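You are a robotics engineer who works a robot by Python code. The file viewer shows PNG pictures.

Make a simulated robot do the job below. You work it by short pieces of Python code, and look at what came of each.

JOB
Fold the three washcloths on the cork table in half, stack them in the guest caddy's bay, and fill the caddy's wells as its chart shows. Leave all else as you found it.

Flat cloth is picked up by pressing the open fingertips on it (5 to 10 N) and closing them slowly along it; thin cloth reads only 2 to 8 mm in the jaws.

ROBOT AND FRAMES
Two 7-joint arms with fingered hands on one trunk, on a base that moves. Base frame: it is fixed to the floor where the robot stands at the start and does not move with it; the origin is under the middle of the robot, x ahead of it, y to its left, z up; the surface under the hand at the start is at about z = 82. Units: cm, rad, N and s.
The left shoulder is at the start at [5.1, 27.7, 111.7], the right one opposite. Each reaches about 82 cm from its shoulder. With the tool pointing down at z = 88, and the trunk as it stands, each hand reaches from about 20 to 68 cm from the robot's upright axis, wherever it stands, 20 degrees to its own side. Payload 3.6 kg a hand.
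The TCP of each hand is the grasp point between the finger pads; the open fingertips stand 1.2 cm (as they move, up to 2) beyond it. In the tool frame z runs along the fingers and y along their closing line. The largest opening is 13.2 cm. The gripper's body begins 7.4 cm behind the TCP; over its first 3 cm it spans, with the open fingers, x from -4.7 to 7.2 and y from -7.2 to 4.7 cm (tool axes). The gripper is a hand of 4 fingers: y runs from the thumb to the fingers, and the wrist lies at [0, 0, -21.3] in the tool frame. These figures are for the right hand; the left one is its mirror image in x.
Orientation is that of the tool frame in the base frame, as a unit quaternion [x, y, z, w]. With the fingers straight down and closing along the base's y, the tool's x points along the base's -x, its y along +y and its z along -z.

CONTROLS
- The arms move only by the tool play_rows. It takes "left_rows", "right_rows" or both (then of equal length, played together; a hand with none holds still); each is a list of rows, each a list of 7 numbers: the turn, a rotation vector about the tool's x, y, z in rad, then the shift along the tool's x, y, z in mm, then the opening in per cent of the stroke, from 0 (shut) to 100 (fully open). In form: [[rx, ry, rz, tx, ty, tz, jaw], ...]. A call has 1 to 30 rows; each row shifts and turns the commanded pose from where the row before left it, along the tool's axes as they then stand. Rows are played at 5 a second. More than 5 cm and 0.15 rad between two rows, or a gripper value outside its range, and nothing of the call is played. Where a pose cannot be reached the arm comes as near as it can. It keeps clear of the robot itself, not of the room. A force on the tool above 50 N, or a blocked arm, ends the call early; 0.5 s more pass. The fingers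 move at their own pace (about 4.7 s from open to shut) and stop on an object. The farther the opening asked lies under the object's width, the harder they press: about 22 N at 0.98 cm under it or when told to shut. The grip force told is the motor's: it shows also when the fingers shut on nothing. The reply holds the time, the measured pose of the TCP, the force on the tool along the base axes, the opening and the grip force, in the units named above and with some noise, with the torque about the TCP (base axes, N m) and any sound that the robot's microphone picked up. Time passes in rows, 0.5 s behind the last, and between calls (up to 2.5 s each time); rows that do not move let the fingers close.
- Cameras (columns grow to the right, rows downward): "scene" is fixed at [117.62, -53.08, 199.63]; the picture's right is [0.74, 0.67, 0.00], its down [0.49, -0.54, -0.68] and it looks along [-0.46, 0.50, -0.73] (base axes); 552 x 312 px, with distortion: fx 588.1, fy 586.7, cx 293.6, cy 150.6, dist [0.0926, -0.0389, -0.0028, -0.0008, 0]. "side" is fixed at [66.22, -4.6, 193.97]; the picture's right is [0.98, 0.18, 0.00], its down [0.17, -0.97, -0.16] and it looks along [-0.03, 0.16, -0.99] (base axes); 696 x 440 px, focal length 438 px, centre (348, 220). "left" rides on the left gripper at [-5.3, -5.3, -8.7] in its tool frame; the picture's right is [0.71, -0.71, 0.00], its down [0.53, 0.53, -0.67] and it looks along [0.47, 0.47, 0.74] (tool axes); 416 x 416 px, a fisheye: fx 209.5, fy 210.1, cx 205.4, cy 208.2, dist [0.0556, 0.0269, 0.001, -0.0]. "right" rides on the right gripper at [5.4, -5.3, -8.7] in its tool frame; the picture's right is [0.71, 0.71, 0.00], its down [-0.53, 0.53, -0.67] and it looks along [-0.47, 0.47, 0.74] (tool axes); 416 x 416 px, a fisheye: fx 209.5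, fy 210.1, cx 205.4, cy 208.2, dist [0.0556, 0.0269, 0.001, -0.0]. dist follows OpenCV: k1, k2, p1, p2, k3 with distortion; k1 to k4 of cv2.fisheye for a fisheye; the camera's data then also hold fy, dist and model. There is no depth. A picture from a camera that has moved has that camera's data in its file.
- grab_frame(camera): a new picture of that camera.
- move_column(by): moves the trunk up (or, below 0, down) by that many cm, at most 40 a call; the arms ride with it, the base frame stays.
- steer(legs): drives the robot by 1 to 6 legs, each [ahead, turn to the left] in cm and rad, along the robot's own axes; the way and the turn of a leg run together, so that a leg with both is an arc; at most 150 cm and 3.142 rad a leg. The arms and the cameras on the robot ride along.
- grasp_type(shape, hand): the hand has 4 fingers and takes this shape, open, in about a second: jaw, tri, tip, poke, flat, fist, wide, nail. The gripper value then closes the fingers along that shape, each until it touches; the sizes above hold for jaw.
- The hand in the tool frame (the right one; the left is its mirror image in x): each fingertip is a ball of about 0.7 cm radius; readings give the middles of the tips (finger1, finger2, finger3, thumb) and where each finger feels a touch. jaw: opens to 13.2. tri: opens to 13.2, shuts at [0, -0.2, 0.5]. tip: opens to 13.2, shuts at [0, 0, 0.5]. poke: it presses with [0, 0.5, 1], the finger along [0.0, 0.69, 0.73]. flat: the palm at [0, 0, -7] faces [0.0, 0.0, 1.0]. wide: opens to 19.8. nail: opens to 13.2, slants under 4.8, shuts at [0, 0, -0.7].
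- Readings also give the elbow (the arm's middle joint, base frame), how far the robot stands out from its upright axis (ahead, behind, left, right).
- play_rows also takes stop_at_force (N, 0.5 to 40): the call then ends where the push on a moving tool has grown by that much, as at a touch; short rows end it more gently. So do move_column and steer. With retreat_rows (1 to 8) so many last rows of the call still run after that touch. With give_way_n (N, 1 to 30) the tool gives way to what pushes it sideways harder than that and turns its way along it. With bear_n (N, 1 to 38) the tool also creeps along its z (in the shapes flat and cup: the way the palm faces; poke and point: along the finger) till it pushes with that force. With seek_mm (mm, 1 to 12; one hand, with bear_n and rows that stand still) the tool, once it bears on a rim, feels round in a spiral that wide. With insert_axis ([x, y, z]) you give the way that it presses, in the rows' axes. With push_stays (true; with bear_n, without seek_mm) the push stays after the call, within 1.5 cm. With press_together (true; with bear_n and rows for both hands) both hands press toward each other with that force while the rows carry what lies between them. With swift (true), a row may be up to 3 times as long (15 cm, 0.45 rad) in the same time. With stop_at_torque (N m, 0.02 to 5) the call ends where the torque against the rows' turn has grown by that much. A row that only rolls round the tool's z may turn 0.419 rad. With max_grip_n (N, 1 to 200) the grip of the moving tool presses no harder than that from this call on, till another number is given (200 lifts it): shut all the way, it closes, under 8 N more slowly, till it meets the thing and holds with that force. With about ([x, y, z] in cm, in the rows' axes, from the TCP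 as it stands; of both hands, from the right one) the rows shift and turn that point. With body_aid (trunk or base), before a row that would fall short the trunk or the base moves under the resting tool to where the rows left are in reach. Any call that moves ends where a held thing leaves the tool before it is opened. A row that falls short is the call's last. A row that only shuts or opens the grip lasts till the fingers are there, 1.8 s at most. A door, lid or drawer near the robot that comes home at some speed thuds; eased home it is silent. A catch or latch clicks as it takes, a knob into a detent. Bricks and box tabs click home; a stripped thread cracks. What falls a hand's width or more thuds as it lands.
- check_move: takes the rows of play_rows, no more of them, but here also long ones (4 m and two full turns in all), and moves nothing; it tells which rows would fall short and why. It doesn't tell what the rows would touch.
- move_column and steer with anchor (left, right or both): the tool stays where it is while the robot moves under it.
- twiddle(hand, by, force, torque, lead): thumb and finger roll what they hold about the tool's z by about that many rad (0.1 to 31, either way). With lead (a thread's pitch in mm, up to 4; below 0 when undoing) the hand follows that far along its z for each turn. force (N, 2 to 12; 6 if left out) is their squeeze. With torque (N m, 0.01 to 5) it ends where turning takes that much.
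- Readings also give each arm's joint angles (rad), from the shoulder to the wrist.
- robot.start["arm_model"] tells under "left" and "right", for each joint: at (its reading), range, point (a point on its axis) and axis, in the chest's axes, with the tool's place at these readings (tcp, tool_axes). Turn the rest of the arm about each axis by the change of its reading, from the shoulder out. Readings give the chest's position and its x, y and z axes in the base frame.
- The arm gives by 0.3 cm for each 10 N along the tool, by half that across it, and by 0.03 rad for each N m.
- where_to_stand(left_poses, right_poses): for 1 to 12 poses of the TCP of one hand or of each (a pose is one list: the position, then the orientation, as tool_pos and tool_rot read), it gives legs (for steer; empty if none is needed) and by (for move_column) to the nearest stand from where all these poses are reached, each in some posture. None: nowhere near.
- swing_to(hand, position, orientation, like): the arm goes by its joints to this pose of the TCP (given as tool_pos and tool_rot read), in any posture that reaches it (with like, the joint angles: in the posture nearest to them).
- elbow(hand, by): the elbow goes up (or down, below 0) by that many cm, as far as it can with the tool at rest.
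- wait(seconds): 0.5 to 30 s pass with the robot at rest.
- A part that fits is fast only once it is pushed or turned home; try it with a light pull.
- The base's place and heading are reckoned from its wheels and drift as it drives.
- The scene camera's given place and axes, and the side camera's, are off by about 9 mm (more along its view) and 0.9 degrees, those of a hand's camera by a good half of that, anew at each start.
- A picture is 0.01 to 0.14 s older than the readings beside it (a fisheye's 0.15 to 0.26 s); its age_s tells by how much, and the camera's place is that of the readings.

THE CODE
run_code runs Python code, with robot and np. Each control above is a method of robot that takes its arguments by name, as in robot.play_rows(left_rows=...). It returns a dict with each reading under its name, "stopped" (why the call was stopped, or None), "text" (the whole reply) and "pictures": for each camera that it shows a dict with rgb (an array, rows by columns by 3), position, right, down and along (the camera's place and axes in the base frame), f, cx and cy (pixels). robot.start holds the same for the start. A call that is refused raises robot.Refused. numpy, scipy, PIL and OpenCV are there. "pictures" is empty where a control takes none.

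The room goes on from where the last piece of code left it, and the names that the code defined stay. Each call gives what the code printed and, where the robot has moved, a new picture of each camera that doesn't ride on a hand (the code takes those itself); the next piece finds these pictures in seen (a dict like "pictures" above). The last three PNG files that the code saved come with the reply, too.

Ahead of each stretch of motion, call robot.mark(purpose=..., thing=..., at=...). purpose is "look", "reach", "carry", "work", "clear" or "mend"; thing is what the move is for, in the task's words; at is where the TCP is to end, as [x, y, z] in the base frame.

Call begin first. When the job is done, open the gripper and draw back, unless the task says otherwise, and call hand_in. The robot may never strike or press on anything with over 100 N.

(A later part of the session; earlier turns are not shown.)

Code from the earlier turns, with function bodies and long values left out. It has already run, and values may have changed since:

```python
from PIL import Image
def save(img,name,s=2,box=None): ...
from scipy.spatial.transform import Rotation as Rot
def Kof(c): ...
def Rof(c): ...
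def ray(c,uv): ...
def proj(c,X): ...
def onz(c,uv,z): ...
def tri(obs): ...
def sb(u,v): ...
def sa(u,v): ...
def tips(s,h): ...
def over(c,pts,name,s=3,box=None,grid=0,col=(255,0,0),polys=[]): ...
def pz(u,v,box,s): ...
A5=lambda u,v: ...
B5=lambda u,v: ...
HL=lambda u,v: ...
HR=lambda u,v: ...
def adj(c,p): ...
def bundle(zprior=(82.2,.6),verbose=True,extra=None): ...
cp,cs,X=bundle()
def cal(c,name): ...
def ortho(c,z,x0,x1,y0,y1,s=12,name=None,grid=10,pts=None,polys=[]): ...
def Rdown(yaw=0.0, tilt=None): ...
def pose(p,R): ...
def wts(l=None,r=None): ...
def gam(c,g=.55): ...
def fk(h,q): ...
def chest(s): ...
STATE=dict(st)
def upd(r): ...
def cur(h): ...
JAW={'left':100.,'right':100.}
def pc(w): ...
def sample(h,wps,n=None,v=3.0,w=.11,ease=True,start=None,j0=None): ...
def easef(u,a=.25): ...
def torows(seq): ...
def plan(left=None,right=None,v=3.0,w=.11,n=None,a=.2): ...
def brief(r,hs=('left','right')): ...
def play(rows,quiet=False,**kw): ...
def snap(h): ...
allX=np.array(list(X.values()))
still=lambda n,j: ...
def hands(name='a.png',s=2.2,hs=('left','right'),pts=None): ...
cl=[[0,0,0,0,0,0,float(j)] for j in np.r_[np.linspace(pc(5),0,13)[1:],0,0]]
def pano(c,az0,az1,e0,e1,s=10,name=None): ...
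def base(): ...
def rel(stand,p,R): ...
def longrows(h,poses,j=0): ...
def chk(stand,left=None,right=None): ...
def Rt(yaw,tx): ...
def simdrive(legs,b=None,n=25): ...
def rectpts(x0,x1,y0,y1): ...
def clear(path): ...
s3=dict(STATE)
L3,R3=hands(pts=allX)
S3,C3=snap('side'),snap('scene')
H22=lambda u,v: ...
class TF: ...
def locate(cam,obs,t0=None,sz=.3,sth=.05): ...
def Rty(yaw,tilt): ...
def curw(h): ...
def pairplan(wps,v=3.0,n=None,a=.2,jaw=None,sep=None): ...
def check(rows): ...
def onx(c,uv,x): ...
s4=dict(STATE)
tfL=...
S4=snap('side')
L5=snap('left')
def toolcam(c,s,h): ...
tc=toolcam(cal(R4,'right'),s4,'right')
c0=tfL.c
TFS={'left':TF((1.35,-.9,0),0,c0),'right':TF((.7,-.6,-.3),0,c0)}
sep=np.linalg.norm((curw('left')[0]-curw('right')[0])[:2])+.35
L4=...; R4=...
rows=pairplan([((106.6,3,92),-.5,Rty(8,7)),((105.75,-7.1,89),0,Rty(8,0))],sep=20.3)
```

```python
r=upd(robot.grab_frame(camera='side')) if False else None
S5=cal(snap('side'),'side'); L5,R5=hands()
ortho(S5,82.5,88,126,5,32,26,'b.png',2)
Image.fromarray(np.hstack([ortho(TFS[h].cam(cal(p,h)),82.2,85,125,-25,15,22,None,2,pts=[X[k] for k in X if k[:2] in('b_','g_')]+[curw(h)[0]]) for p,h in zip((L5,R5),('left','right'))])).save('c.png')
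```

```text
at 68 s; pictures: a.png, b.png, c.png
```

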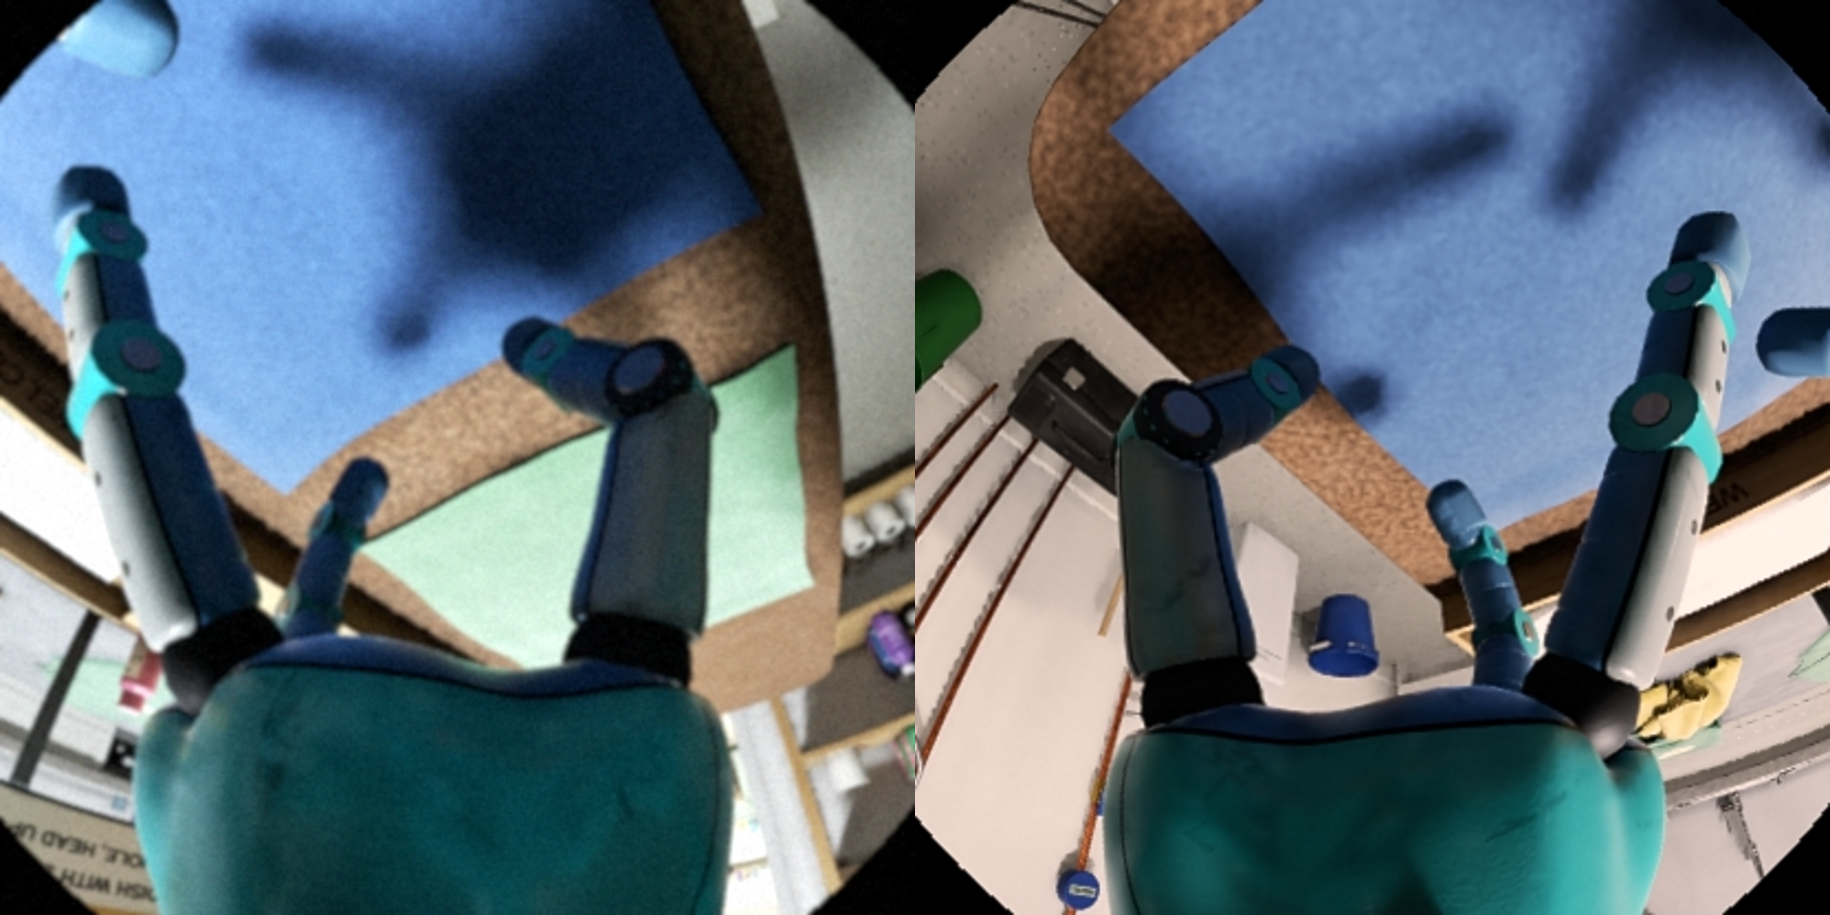

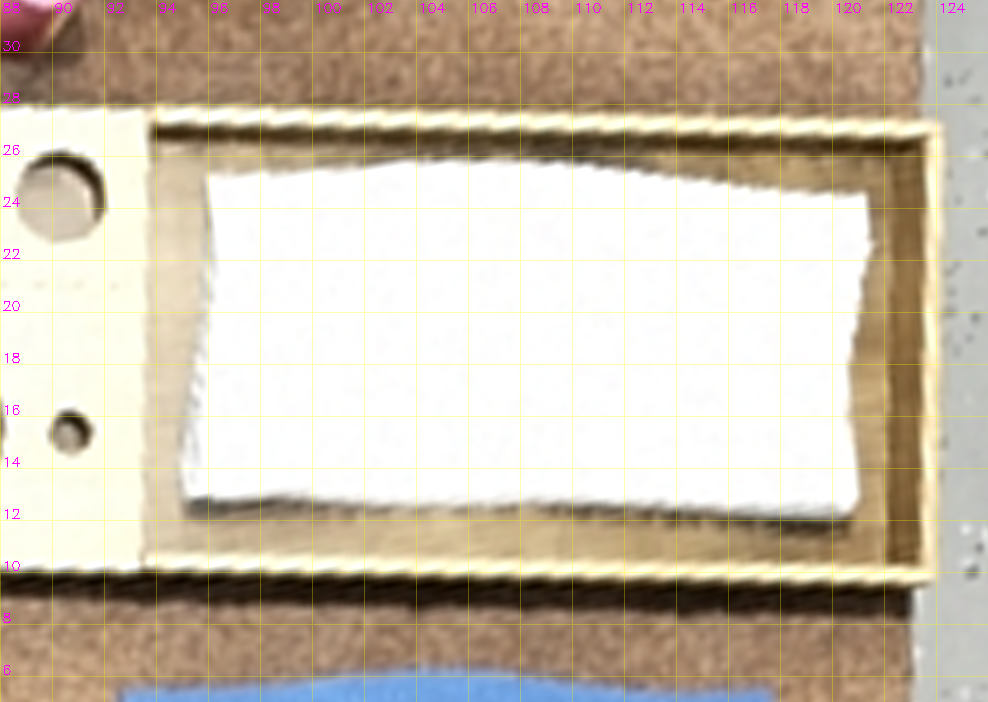

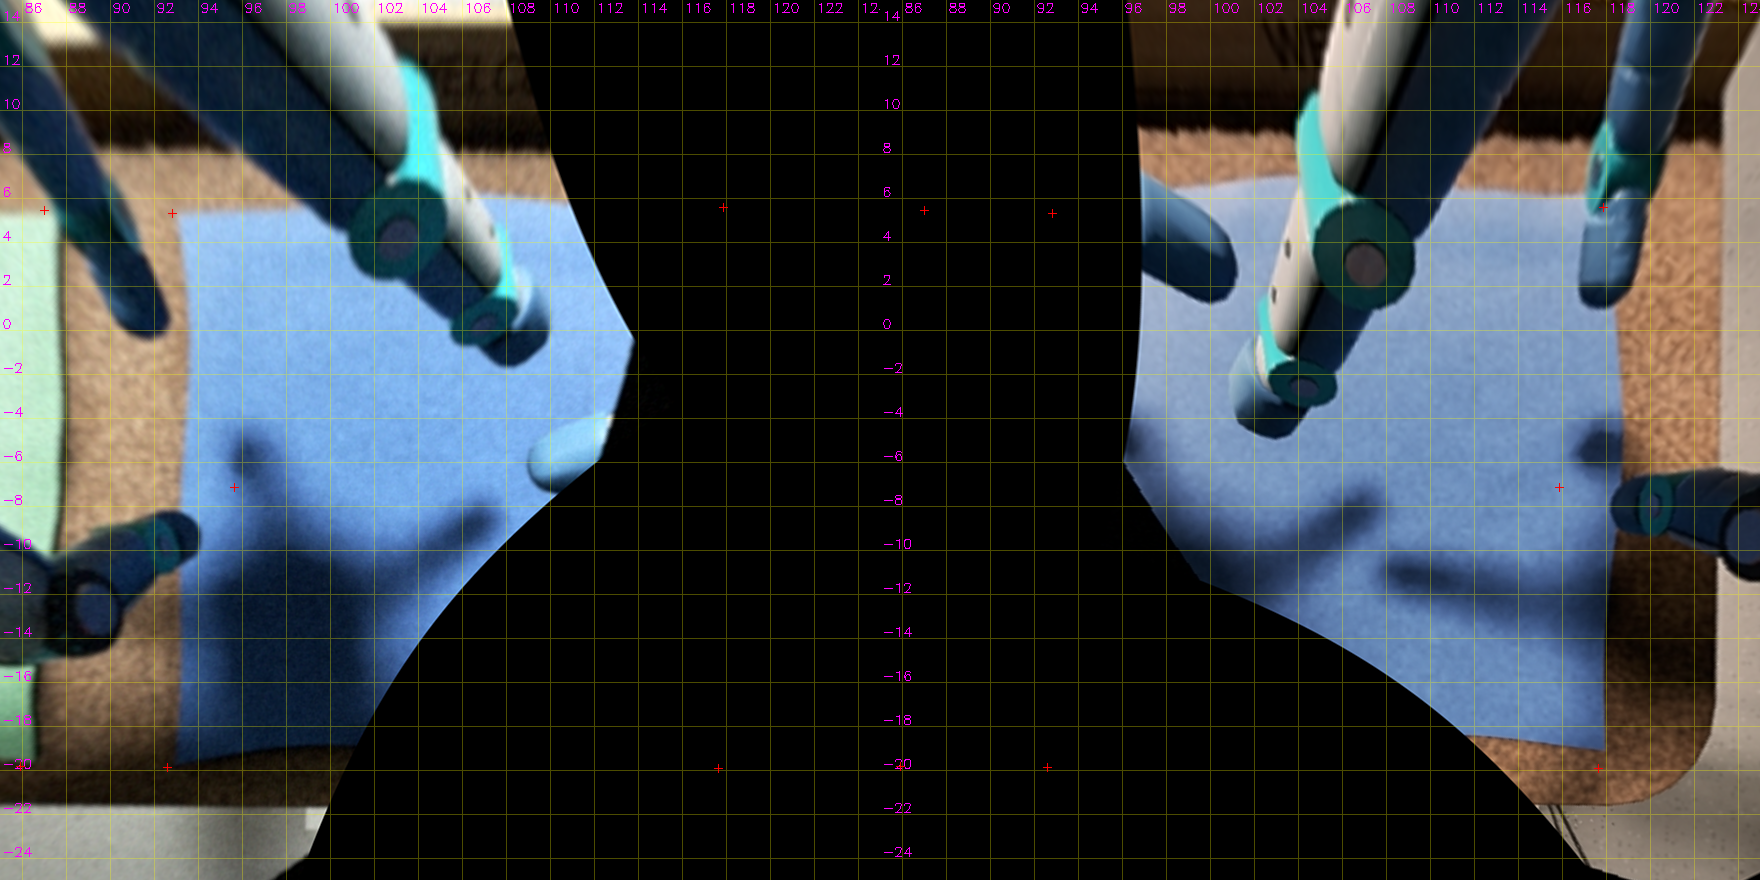

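```python
TFS={'left':TF((1.0,-.95,0),0,c0),'right':TF((.45,-1.3,-.4),0,c0)}
def pinch_cloth(mid,ang,Rw,name,sep=20.3):
    rows=pairplan([((mid[0],mid[1],84.0),ang,Rw)],sep=sep,n=6,a=.3)
    play(rows,quiet=True)
    robot.mark(purpose='work',thing=name+': pinch the middle line and lift it folded',at=list(cur('left')[0]+[0,0,15]))
    r=play({'left_rows':still(6,pc(5)),'right_rows':still(6,pc(5))},bear_n=7)
    r=play({'left_rows':cl,'right_rows':cl},bear_n=7)
    print(r['left_fingertips'],r['right_fingertips'])
pinch_cloth((105.75,-7.0),0,Rty(8,0),'blue washcloth')
rows=pairplan([((105.75,-7.0,99.3),0,Rty(8,0))],n=14,a=.35)
r=play(rows); hands();
```

```text
t 71.2 stopped: None
  left pos [94.62, -6.07, 83.32] rot [-0.069, 0.998, 0.0, 0.0] F [0.1, 0.3, 6.2] w 5.04 gf 0.0 elb [67.0, -13.9, 109.0]
  right pos [115.5, -5.75, 83.82] rot [-0.071, 0.997, -0.001, -0.001] F [1.6, 0.0, 7.8] w 5.0 gf 0.0 elb [142.68, -14.49, 109.99]
  + left_mean force [-0.21, 0.29, 3.13]
  + right_mean force [0.69, -0.39, 3.87]
  + left joints allow a turn about the tool's z of [1.396, -4.712]
  + right joints allow a turn about the tool's z of [1.745, -4.189]
t 72.6 stopped: stopped in row 2 (left hand): the held thing left the tool; the commanded pose is now the measured one
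  left pos [94.63, -5.97, 83.25] rot [-0.069, 0.998, 0.0, 0.0] F [-0.6, 2.7, 7.9] w 3.99 gf 0.1 elb [67.09, -13.91, 108.9]
  right pos [115.53, -5.74, 83.54] rot [-0.071, 0.997, -0.002, -0.001] F [0.6, -1.1, 2.9] w 2.38 gf 5.4 elb [142.69, -14.5, 109.9]
  + left_mean force [0.14, -0.76, 1.61]
  + right_mean force [0.26, -1.02, 1.95]
  + left joints allow a turn about the tool's z of [1.396, -4.712]
  + right joints allow a turn about the tool's z of [1.745, -4.189]
  + stopped in row 2 (left hand) the held thing left the tool; the commanded pose is now the measured one
[[-9.24, -0.02, -0.61], [0.0, 2.45, 0.37], [9.4, -0.04, -0.78], [0.01, -2.6, 0.49]] [[8.22, 0.0, 0.18], [0.04, 1.07, 0.08], [-8.17, 0.0, 0.09], [-0.07, -1.28, 0.22]]
t 76.2 stopped: None
  left pos [94.57, -6.16, 98.97] rot [-0.07, 0.998, -0.002, 0.001] F [-0.1, 0.1, 0.1] w 4.23 gf 0.0 elb [67.01, -14.3, 116.91]
  right pos [115.43, -5.7, 99.63] rot [-0.072, 0.997, -0.001, -0.001] F [-0.1, -0.3, -0.4] w 1.61 gf 21.9 elb [142.7, -15.1, 118.61]
  + left joints allow a turn about the tool's z of [1.396, -4.712]
  + right joints allow a turn about the tool's z of [2.443, -4.189]
at 78 s; pictures: scene, side, a.png
```

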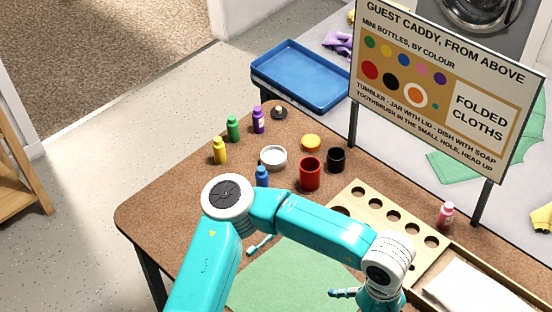

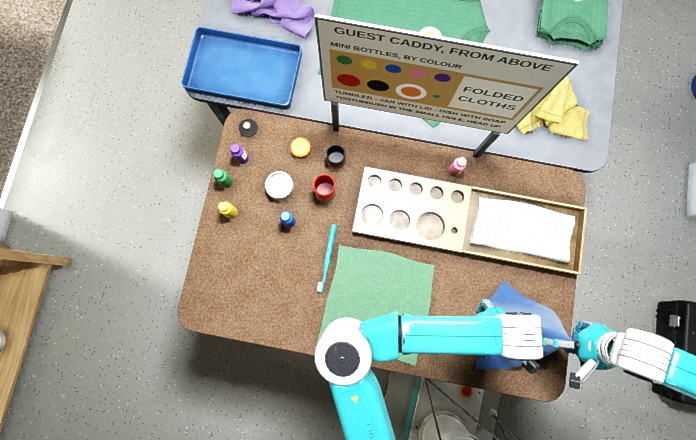

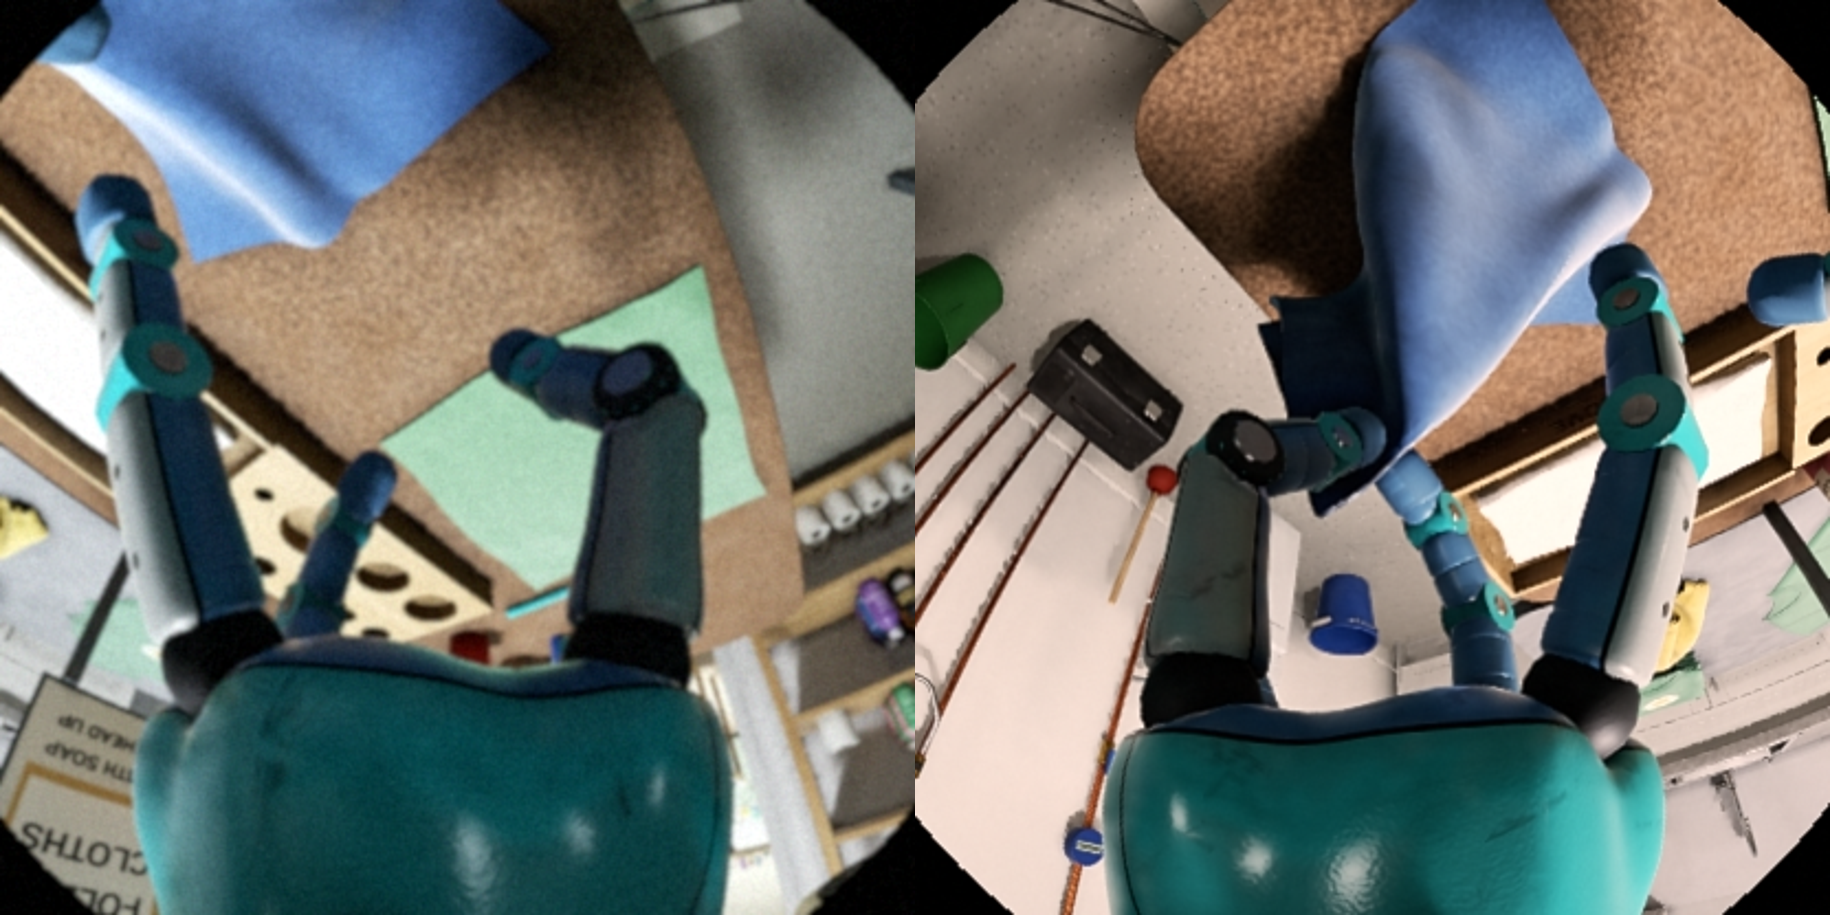

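```python
L6,R6=snap('left'),snap('right'); S6=cal(snap('side'),'side')
Lw=TFS['left'].cam(cal(L6,'left')); Rw6=TFS['right'].cam(cal(R6,'right'))
Image.fromarray(np.hstack([ortho(gam(c,.7),82.2,90,125,-25,12,18,None,2) for c in (Lw,Rw6,S6)])).save('a.png')
Image.fromarray(np.hstack([over(gam(L6,.7),None,None,4,(60,0,300,160),10),over(gam(R6,.7),None,None,4,(150,0,390,160),10)])).save('b.png')
print(JAW,rows['left_rows'][0],rows['left_rows'][-1],cl[:3])
```

```text
{'left': 0.0, 'right': 0.0} [0.0, 0.0, -1.7599042456134053e-05, 0.0073822120556016075, -0.008031026937820884, -1.7997308813635016, 0.0] [0.0, 0.0, -1.7599042456134053e-05, 0.007355835958964642, -0.008025134296906464, -1.7997308813636437, 0.0] [[0, 0, 0, 0, 0, 0, 34.72222222222222], [0, 0, 0, 0, 0, 0, 31.565656565656564], [0, 0, 0, 0, 0, 0, 28.409090909090907]]
at 82 s; pictures: a.png, b.png
```

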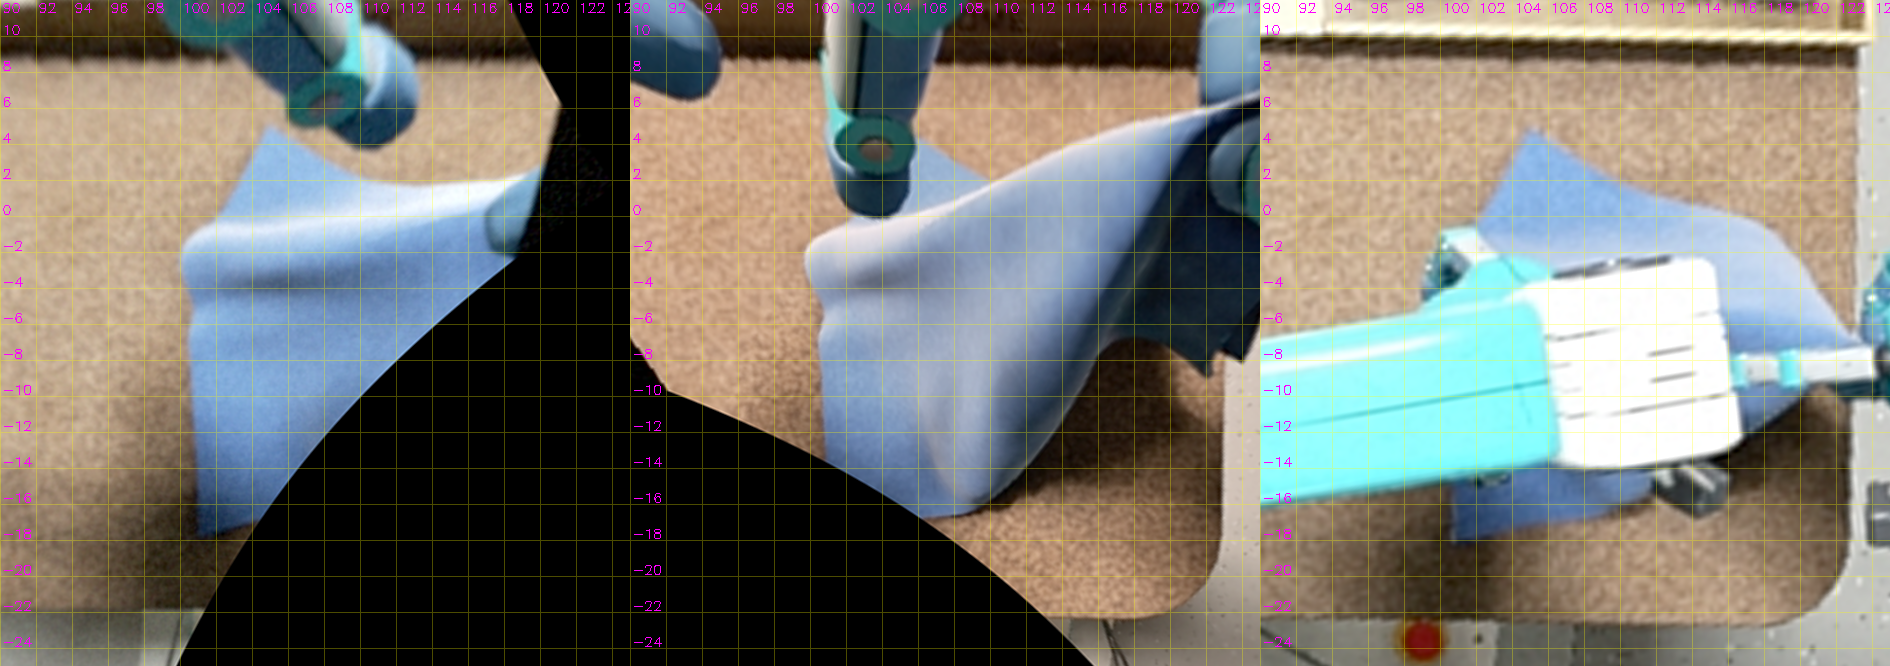

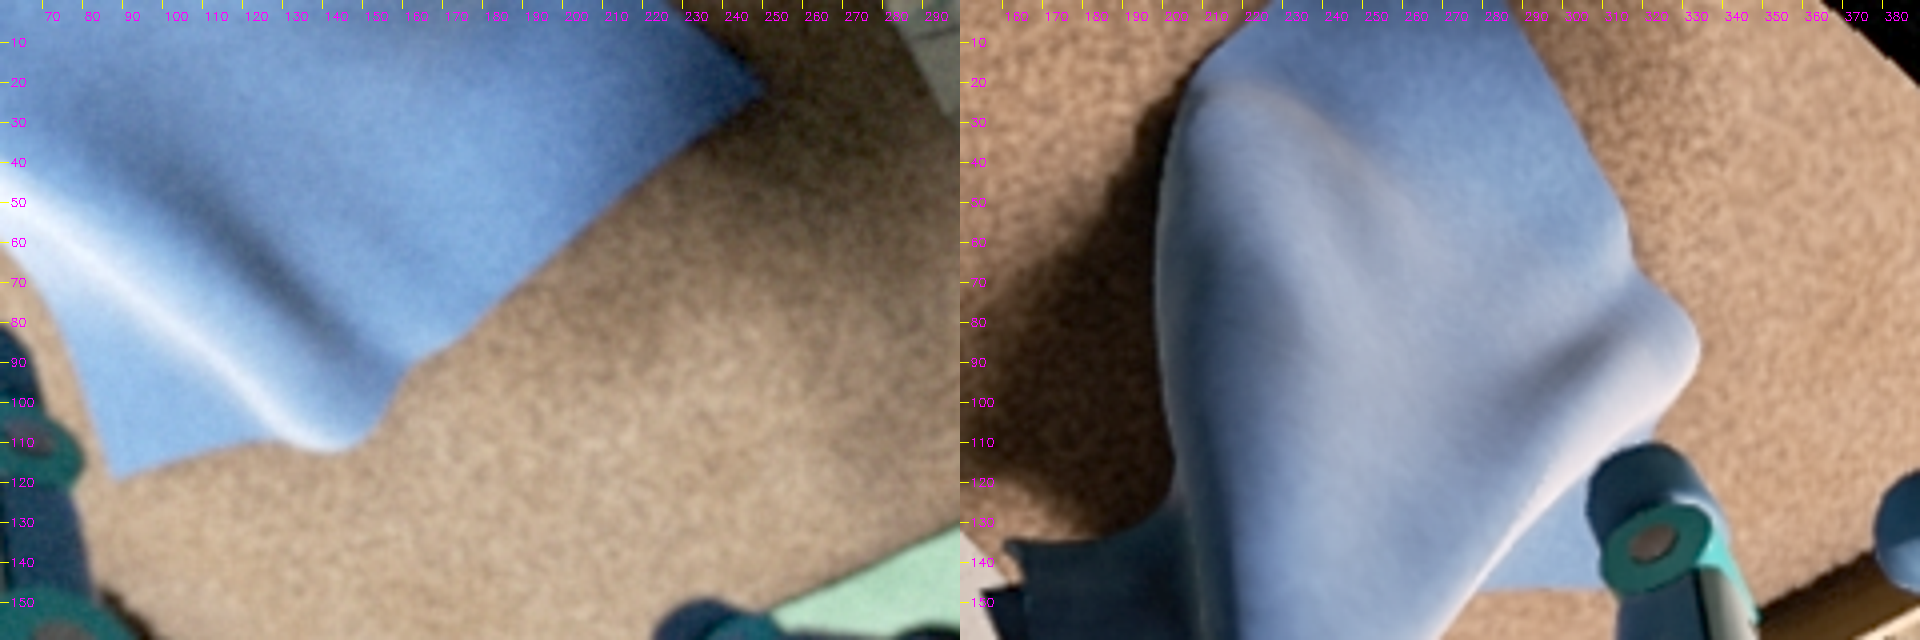

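```python
def W(h,wps): return [(TFS[h].o(q[0]),TFS[h].oR(q[1]) if q[1] is not None else None)+tuple(q[2:]) for q in wps]
def planw(left=None,right=None,**kw): return plan(left=W('left',left) if left else None,right=W('right',right) if right else None,**kw)
robot.mark(purpose='mend',thing='blue washcloth: the left pinch missed',at=list(TFS['left'].o((103.2,-5.4,83.4))))
JAW['left']=pc(4.2)
rows=planw(left=[((103.2,-5.4,89.5),Rty(8,0),pc(4.6))],right=[((119.2,-6.7,94.6),Rty(8,0)),((121.6,-6.4,89),Rty(8,0))],n=12,a=.3)
if check(rows): r=play(rows)
```

```text
['every row is in reach']
t 85.9 stopped: None
  left pos [102.19, -4.46, 89.44] rot [-0.069, 0.998, -0.001, 0.0] F [-0.2, 0.1, 0.1] w 4.55 gf 0.0 elb [74.01, -10.99, 111.91]
  right pos [121.21, -5.13, 89.42] rot [-0.066, 0.998, -0.001, 0.0] F [0.3, -0.2, 0.0] w 1.61 gf 22.2 elb [147.99, -15.89, 112.91]
  + left joints allow a turn about the tool's z of [1.396, -4.538]
  + right joints allow a turn about the tool's z of [1.745, -4.014]
at 86 s; pictures: scene, side
```

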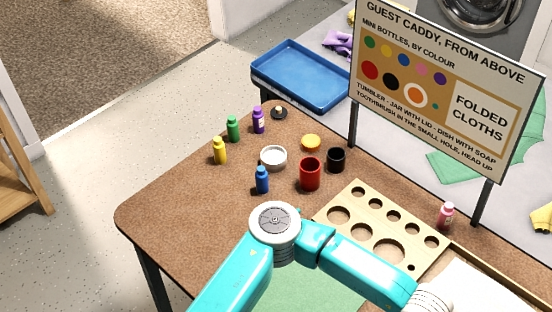

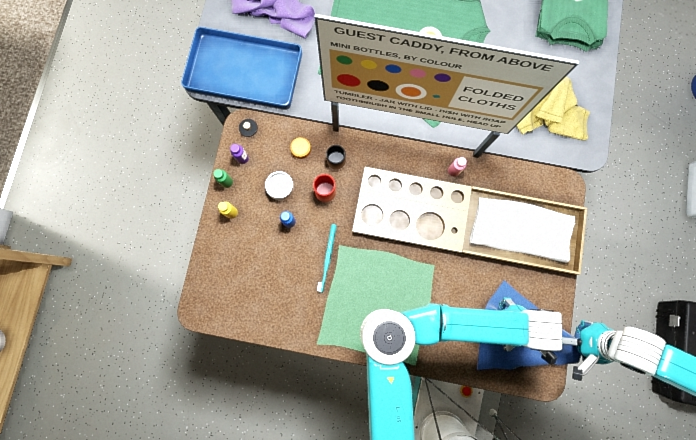

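```python
L6,R6=hands('b.png'); S6=cal(snap('side'),'side')
Lw=TFS['left'].cam(cal(L6,'left')); Rw6=TFS['right'].cam(cal(R6,'right'))
Image.fromarray(np.hstack([ortho(gam(c,.7),82.2,90,125,-25,12,18,None,2,pts=[curw('left')[0]]) for c in (Lw,Rw6,S6)])).save('a.png')
```

```text
at 86 s; pictures: b.png, a.png
```

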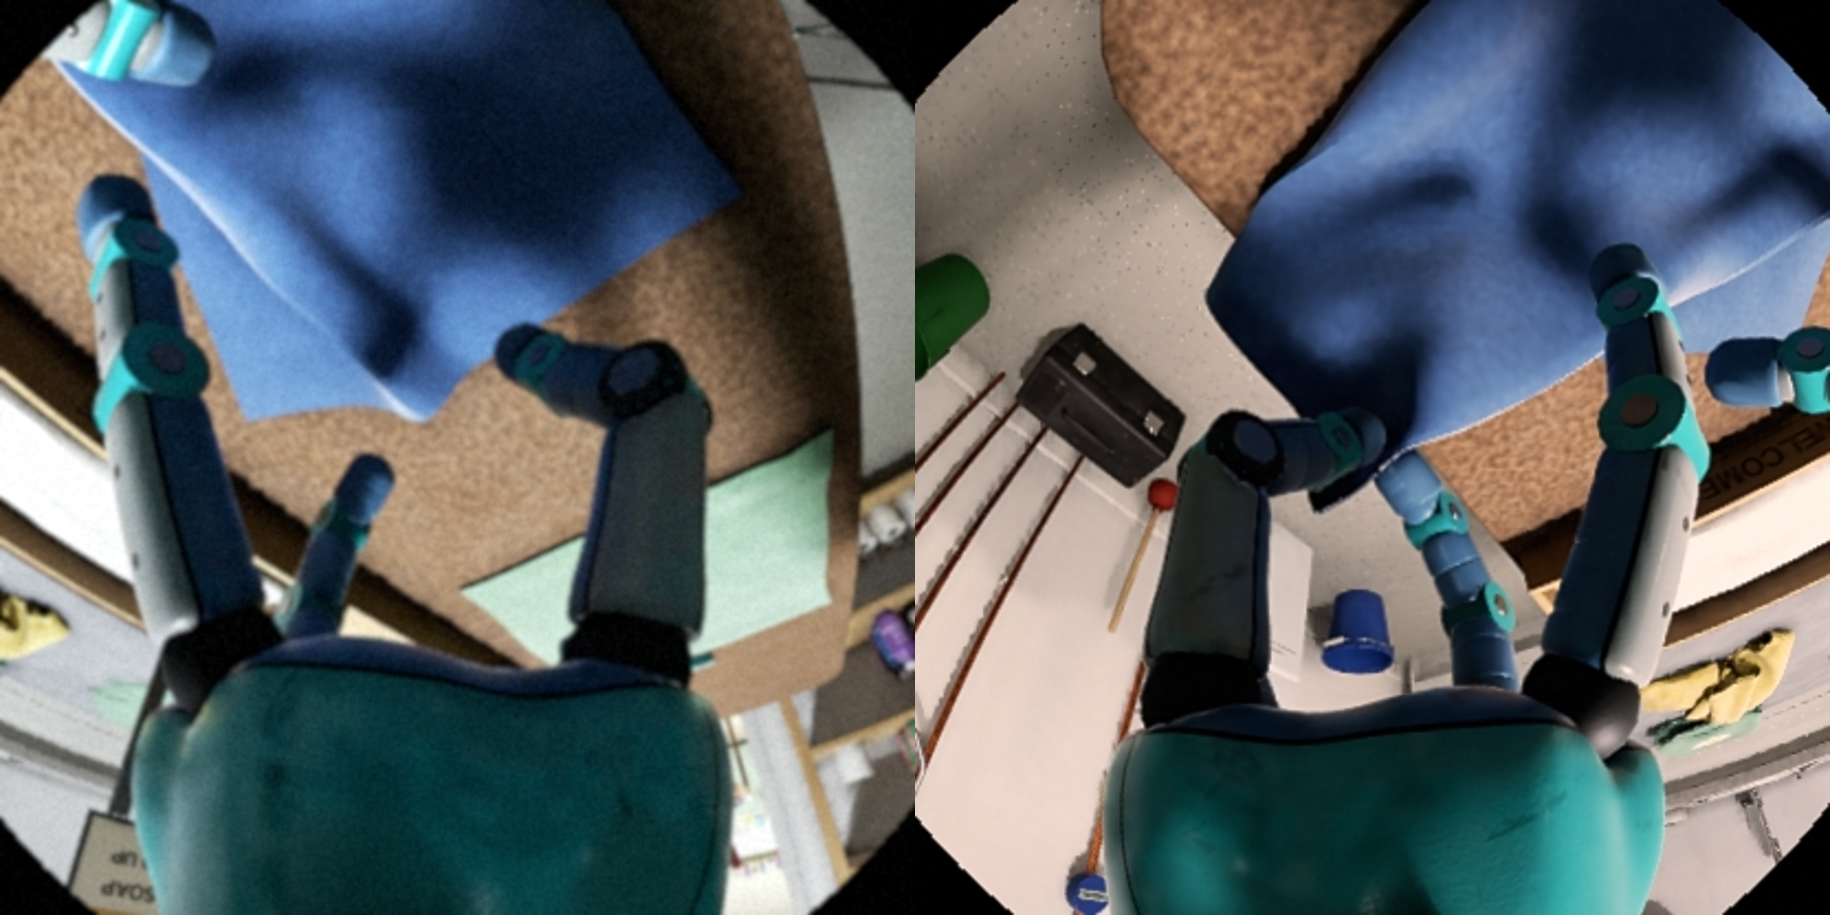

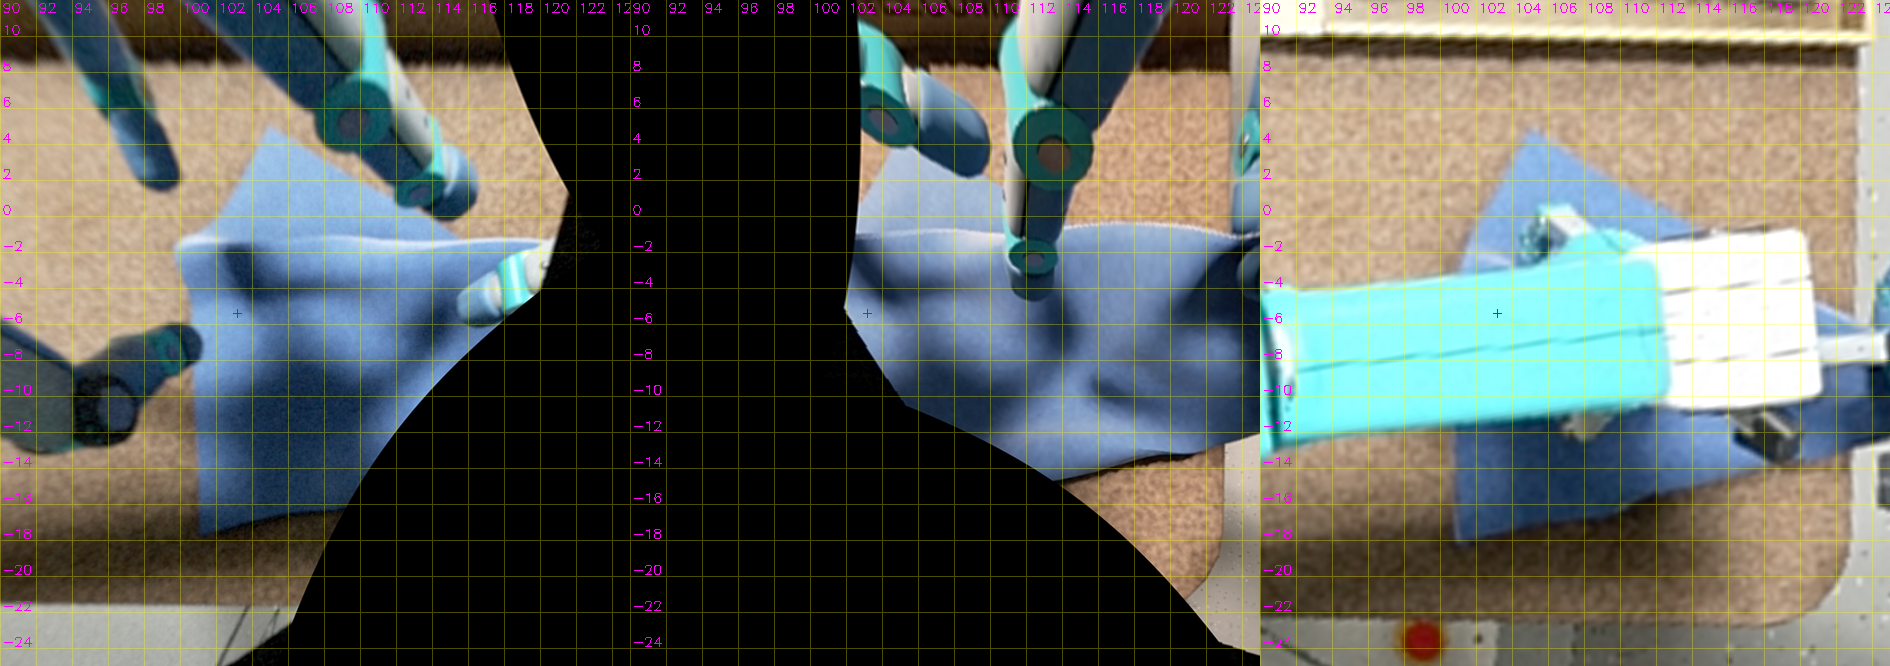

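```python
rows=planw(left=[((103.2,-5.4,84.0),Rty(8,0),pc(3.8))],n=6,a=.3)
r=play(rows,quiet=True)
r=play({'left_rows':still(6,pc(3.8))},bear_n=7)
def close_on_cloth(hs):
    for k in range(4):
        w0={h:min(STATE[h+'_gripper_width'],5) for h in hs}
        n=max(3,int(max(w0.values())/.42))
        rows={h+'_rows':[[0,0,0,0,0,0,float(j)] for j in np.r_[np.linspace(pc(w0[h]),0,n+1)[1:],0,0]] for h in hs}
        r=play(rows,bear_n=7)
        if not r['stopped']: break
    print([r[h+'_fingertips'] for h in hs]); return r
r=close_on_cloth(['left'])
hands();
```

```text
t 88.9 stopped: None
  left pos [102.15, -4.33, 83.53] rot [-0.069, 0.998, 0.003, 0.0] F [-1.0, 0.8, 6.8] w 3.88 gf 0.0 elb [74.2, -11.09, 108.6]
  + left_mean force [-0.68, 0.46, 3.45]
  + right_mean force [0.04, -0.1, -0.18]
  + left joints allow a turn about the tool's z of [1.396, -4.712]
t 93.2 stopped: None
  left pos [102.25, -4.34, 83.15] rot [-0.069, 0.998, 0.0, 0.003] F [0.3, -0.6, 7.6] w 1.54 gf 22.2 elb [74.2, -11.12, 108.32]
  + left_mean force [-0.04, -0.04, 6.94]
  + right_mean force [-0.41, -0.04, -0.48]
  + left joints allow a turn about the tool's z of [1.396, -4.712]
[[[-8.82, -0.06, -0.3], [0.06, 0.63, 0.12], [7.64, 0.01, 0.31], [0.05, -0.79, 0.16]]]
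at 93 s; pictures: scene, side, a.png
```

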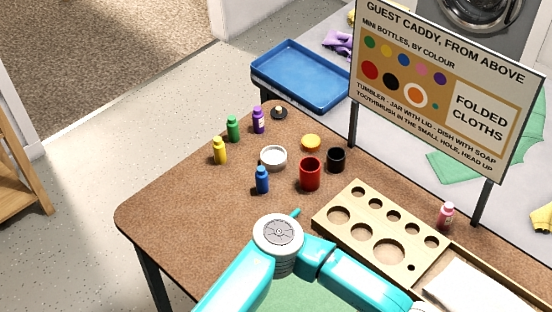

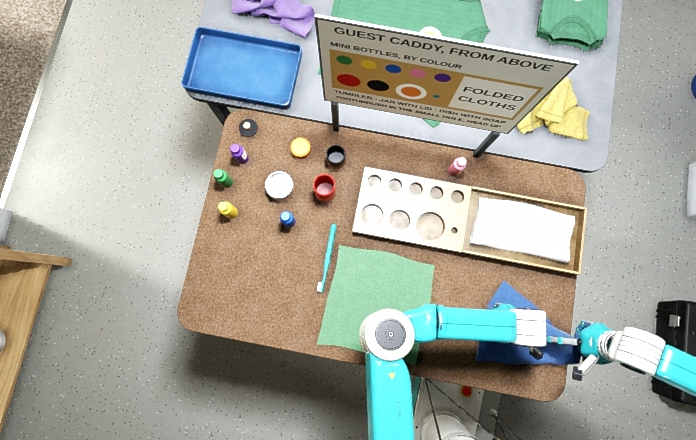

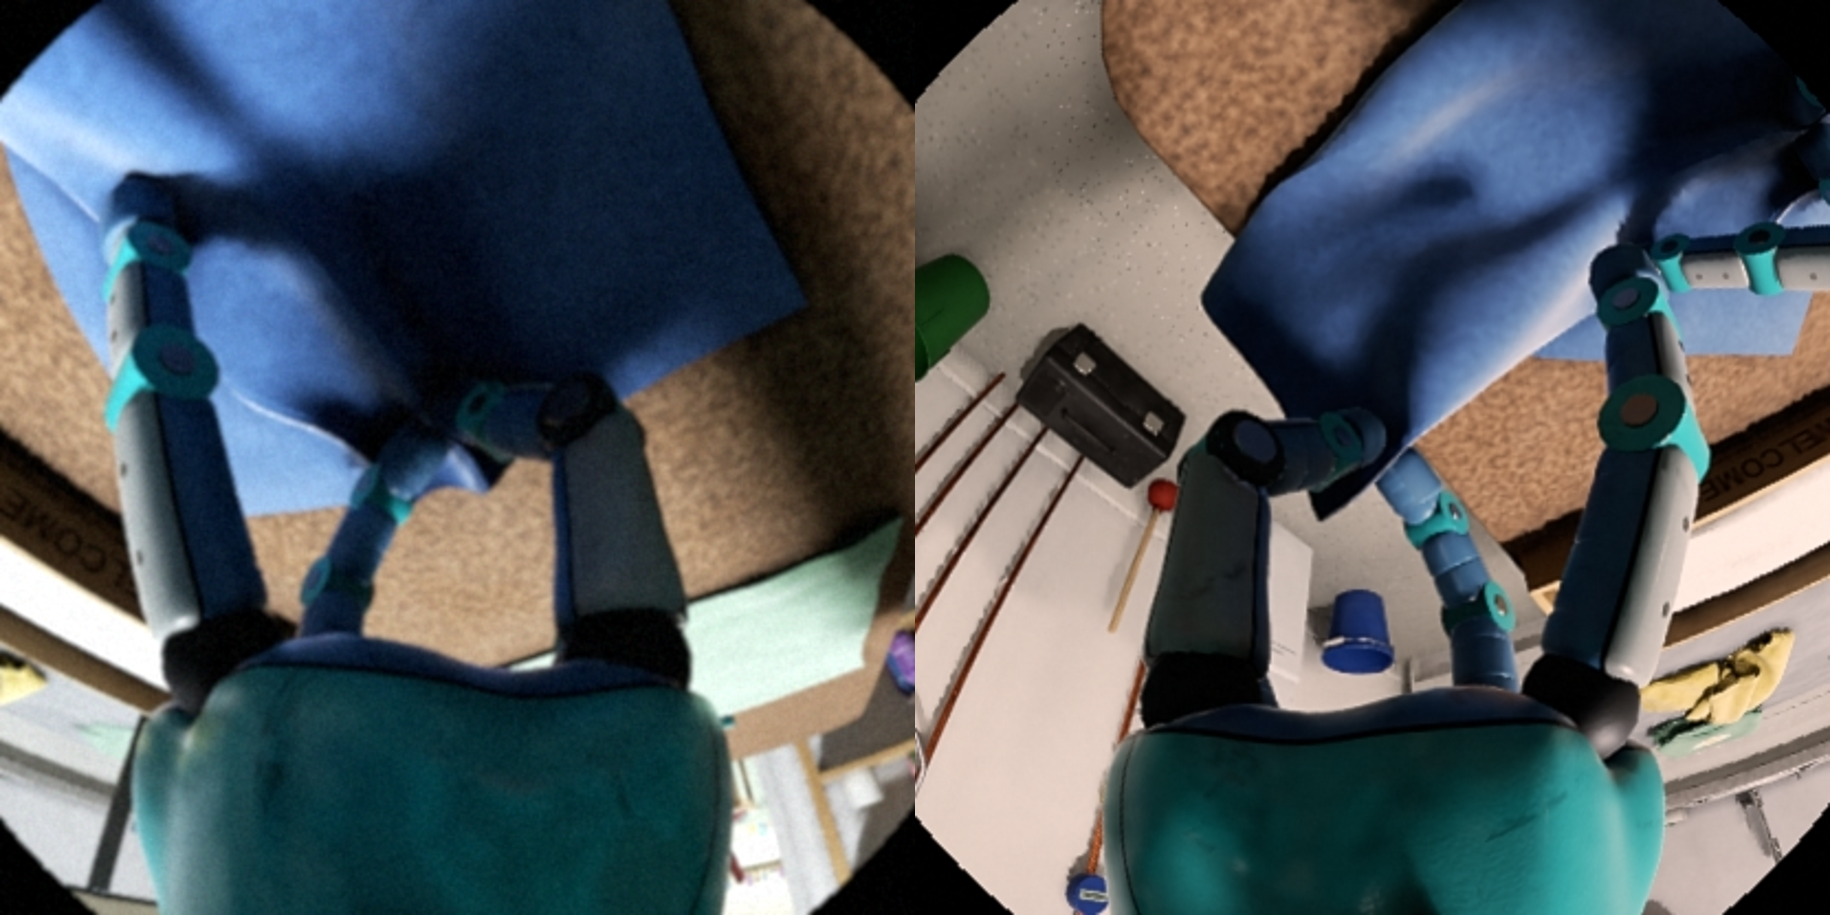

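```python
robot.mark(purpose='work',thing='blue washcloth: lift it folded',at=list(TFS['left'].o((97.7,-4,99.5))))
rows=planw(left=[((101.4,-5.3,91),Rty(8,0)),((97.7,-4,99.5),Rty(8,0))],right=[((121,-6.1,93),Rty(8,0)),((117.8,-4.3,99.5),Rty(8,0))],n=15,a=.35)
r=play(rows); hands();
```

```text
t 96.6 stopped: None
  left pos [96.71, -3.17, 99.23] rot [-0.07, 0.998, 0.001, -0.006] F [0.0, 0.2, -0.2] w 1.5 gf 21.4 elb [69.9, -12.9, 116.8]
  right pos [117.33, -3.01, 99.91] rot [-0.071, 0.997, 0.0, 0.003] F [0.3, 0.0, -0.2] w 1.61 gf 21.5 elb [143.4, -15.3, 118.5]
  + left joints allow a turn about the tool's z of [1.222, -4.712]
  + right joints allow a turn about the tool's z of [1.92, -4.014]
at 99 s; pictures: scene, side, a.png
```

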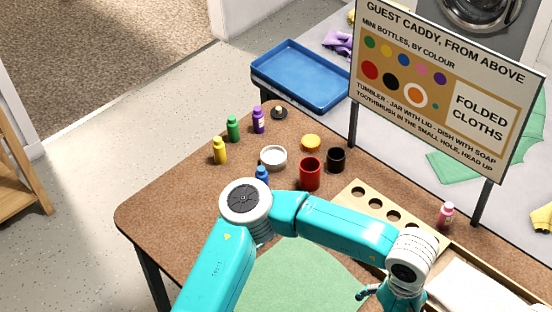

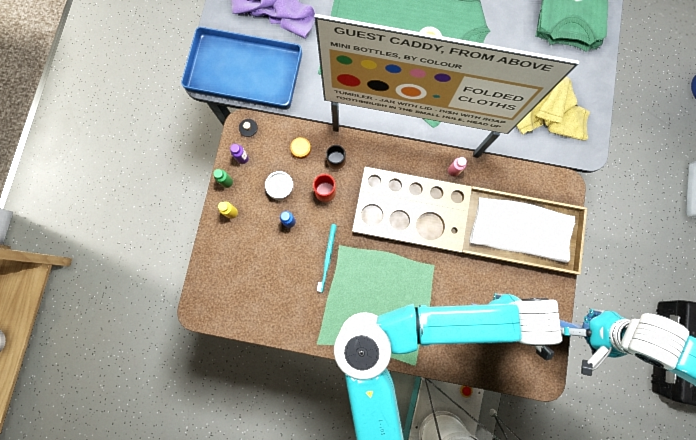

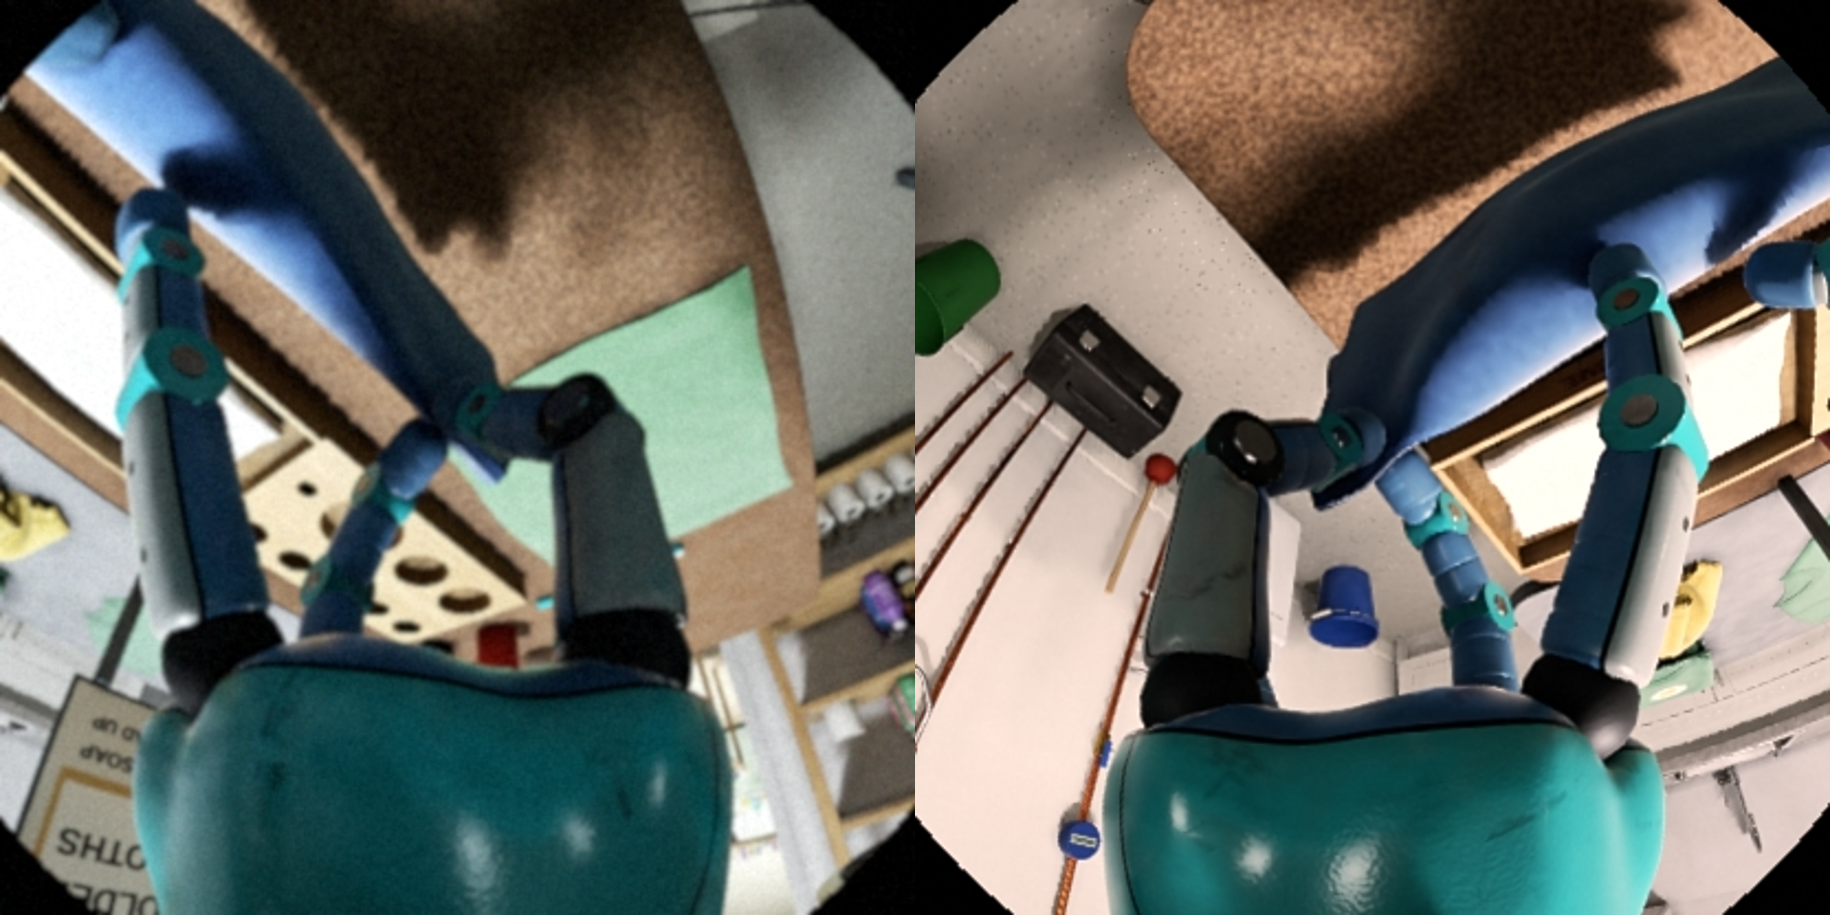

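```python
TFB={'left':TF((1.35,-.9,0),0,c0),'right':TF((.7,-.6,-.3),0,c0)}
TFS=TFB
robot.mark(purpose='carry',thing='folded blue washcloth to the bay',at=list(TFS['left'].o((97.5,13.8,86.8))))
rows=pairplan([((107.6,17,99.8),-.9,Rty(7,28)),((107.5,23.6,97.8),-.9,Rty(7,37))])
if check(rows):
    r=play(rows); L4,R4=hands()
    save(snap('scene'),'b.png',5,(330,130,552,312)); save(snap('side'),'c.png',5,(410,110,660,330))
```

```text
['every row is in reach']
t 101.9 stopped: None
  left pos [96.13, 24.66, 97.8] rot [-0.06, 0.946, 0.317, -0.018] F [0.2, -0.1, 0.0] w 1.44 gf 22.2 elb [78.79, -10.19, 114.4]
  right pos [116.85, 24.11, 98.2] rot [-0.059, 0.946, 0.317, -0.022] F [-0.1, -0.1, 1.3] w 1.5 gf 22.1 elb [131.49, -14.6, 113.89]
  + left joints allow a turn about the tool's z of [0.873, -5.411]
  + right joints allow a turn about the tool's z of [2.443, -3.491]
at 103 s; pictures: scene, side, a.png, b.png, c.png
```

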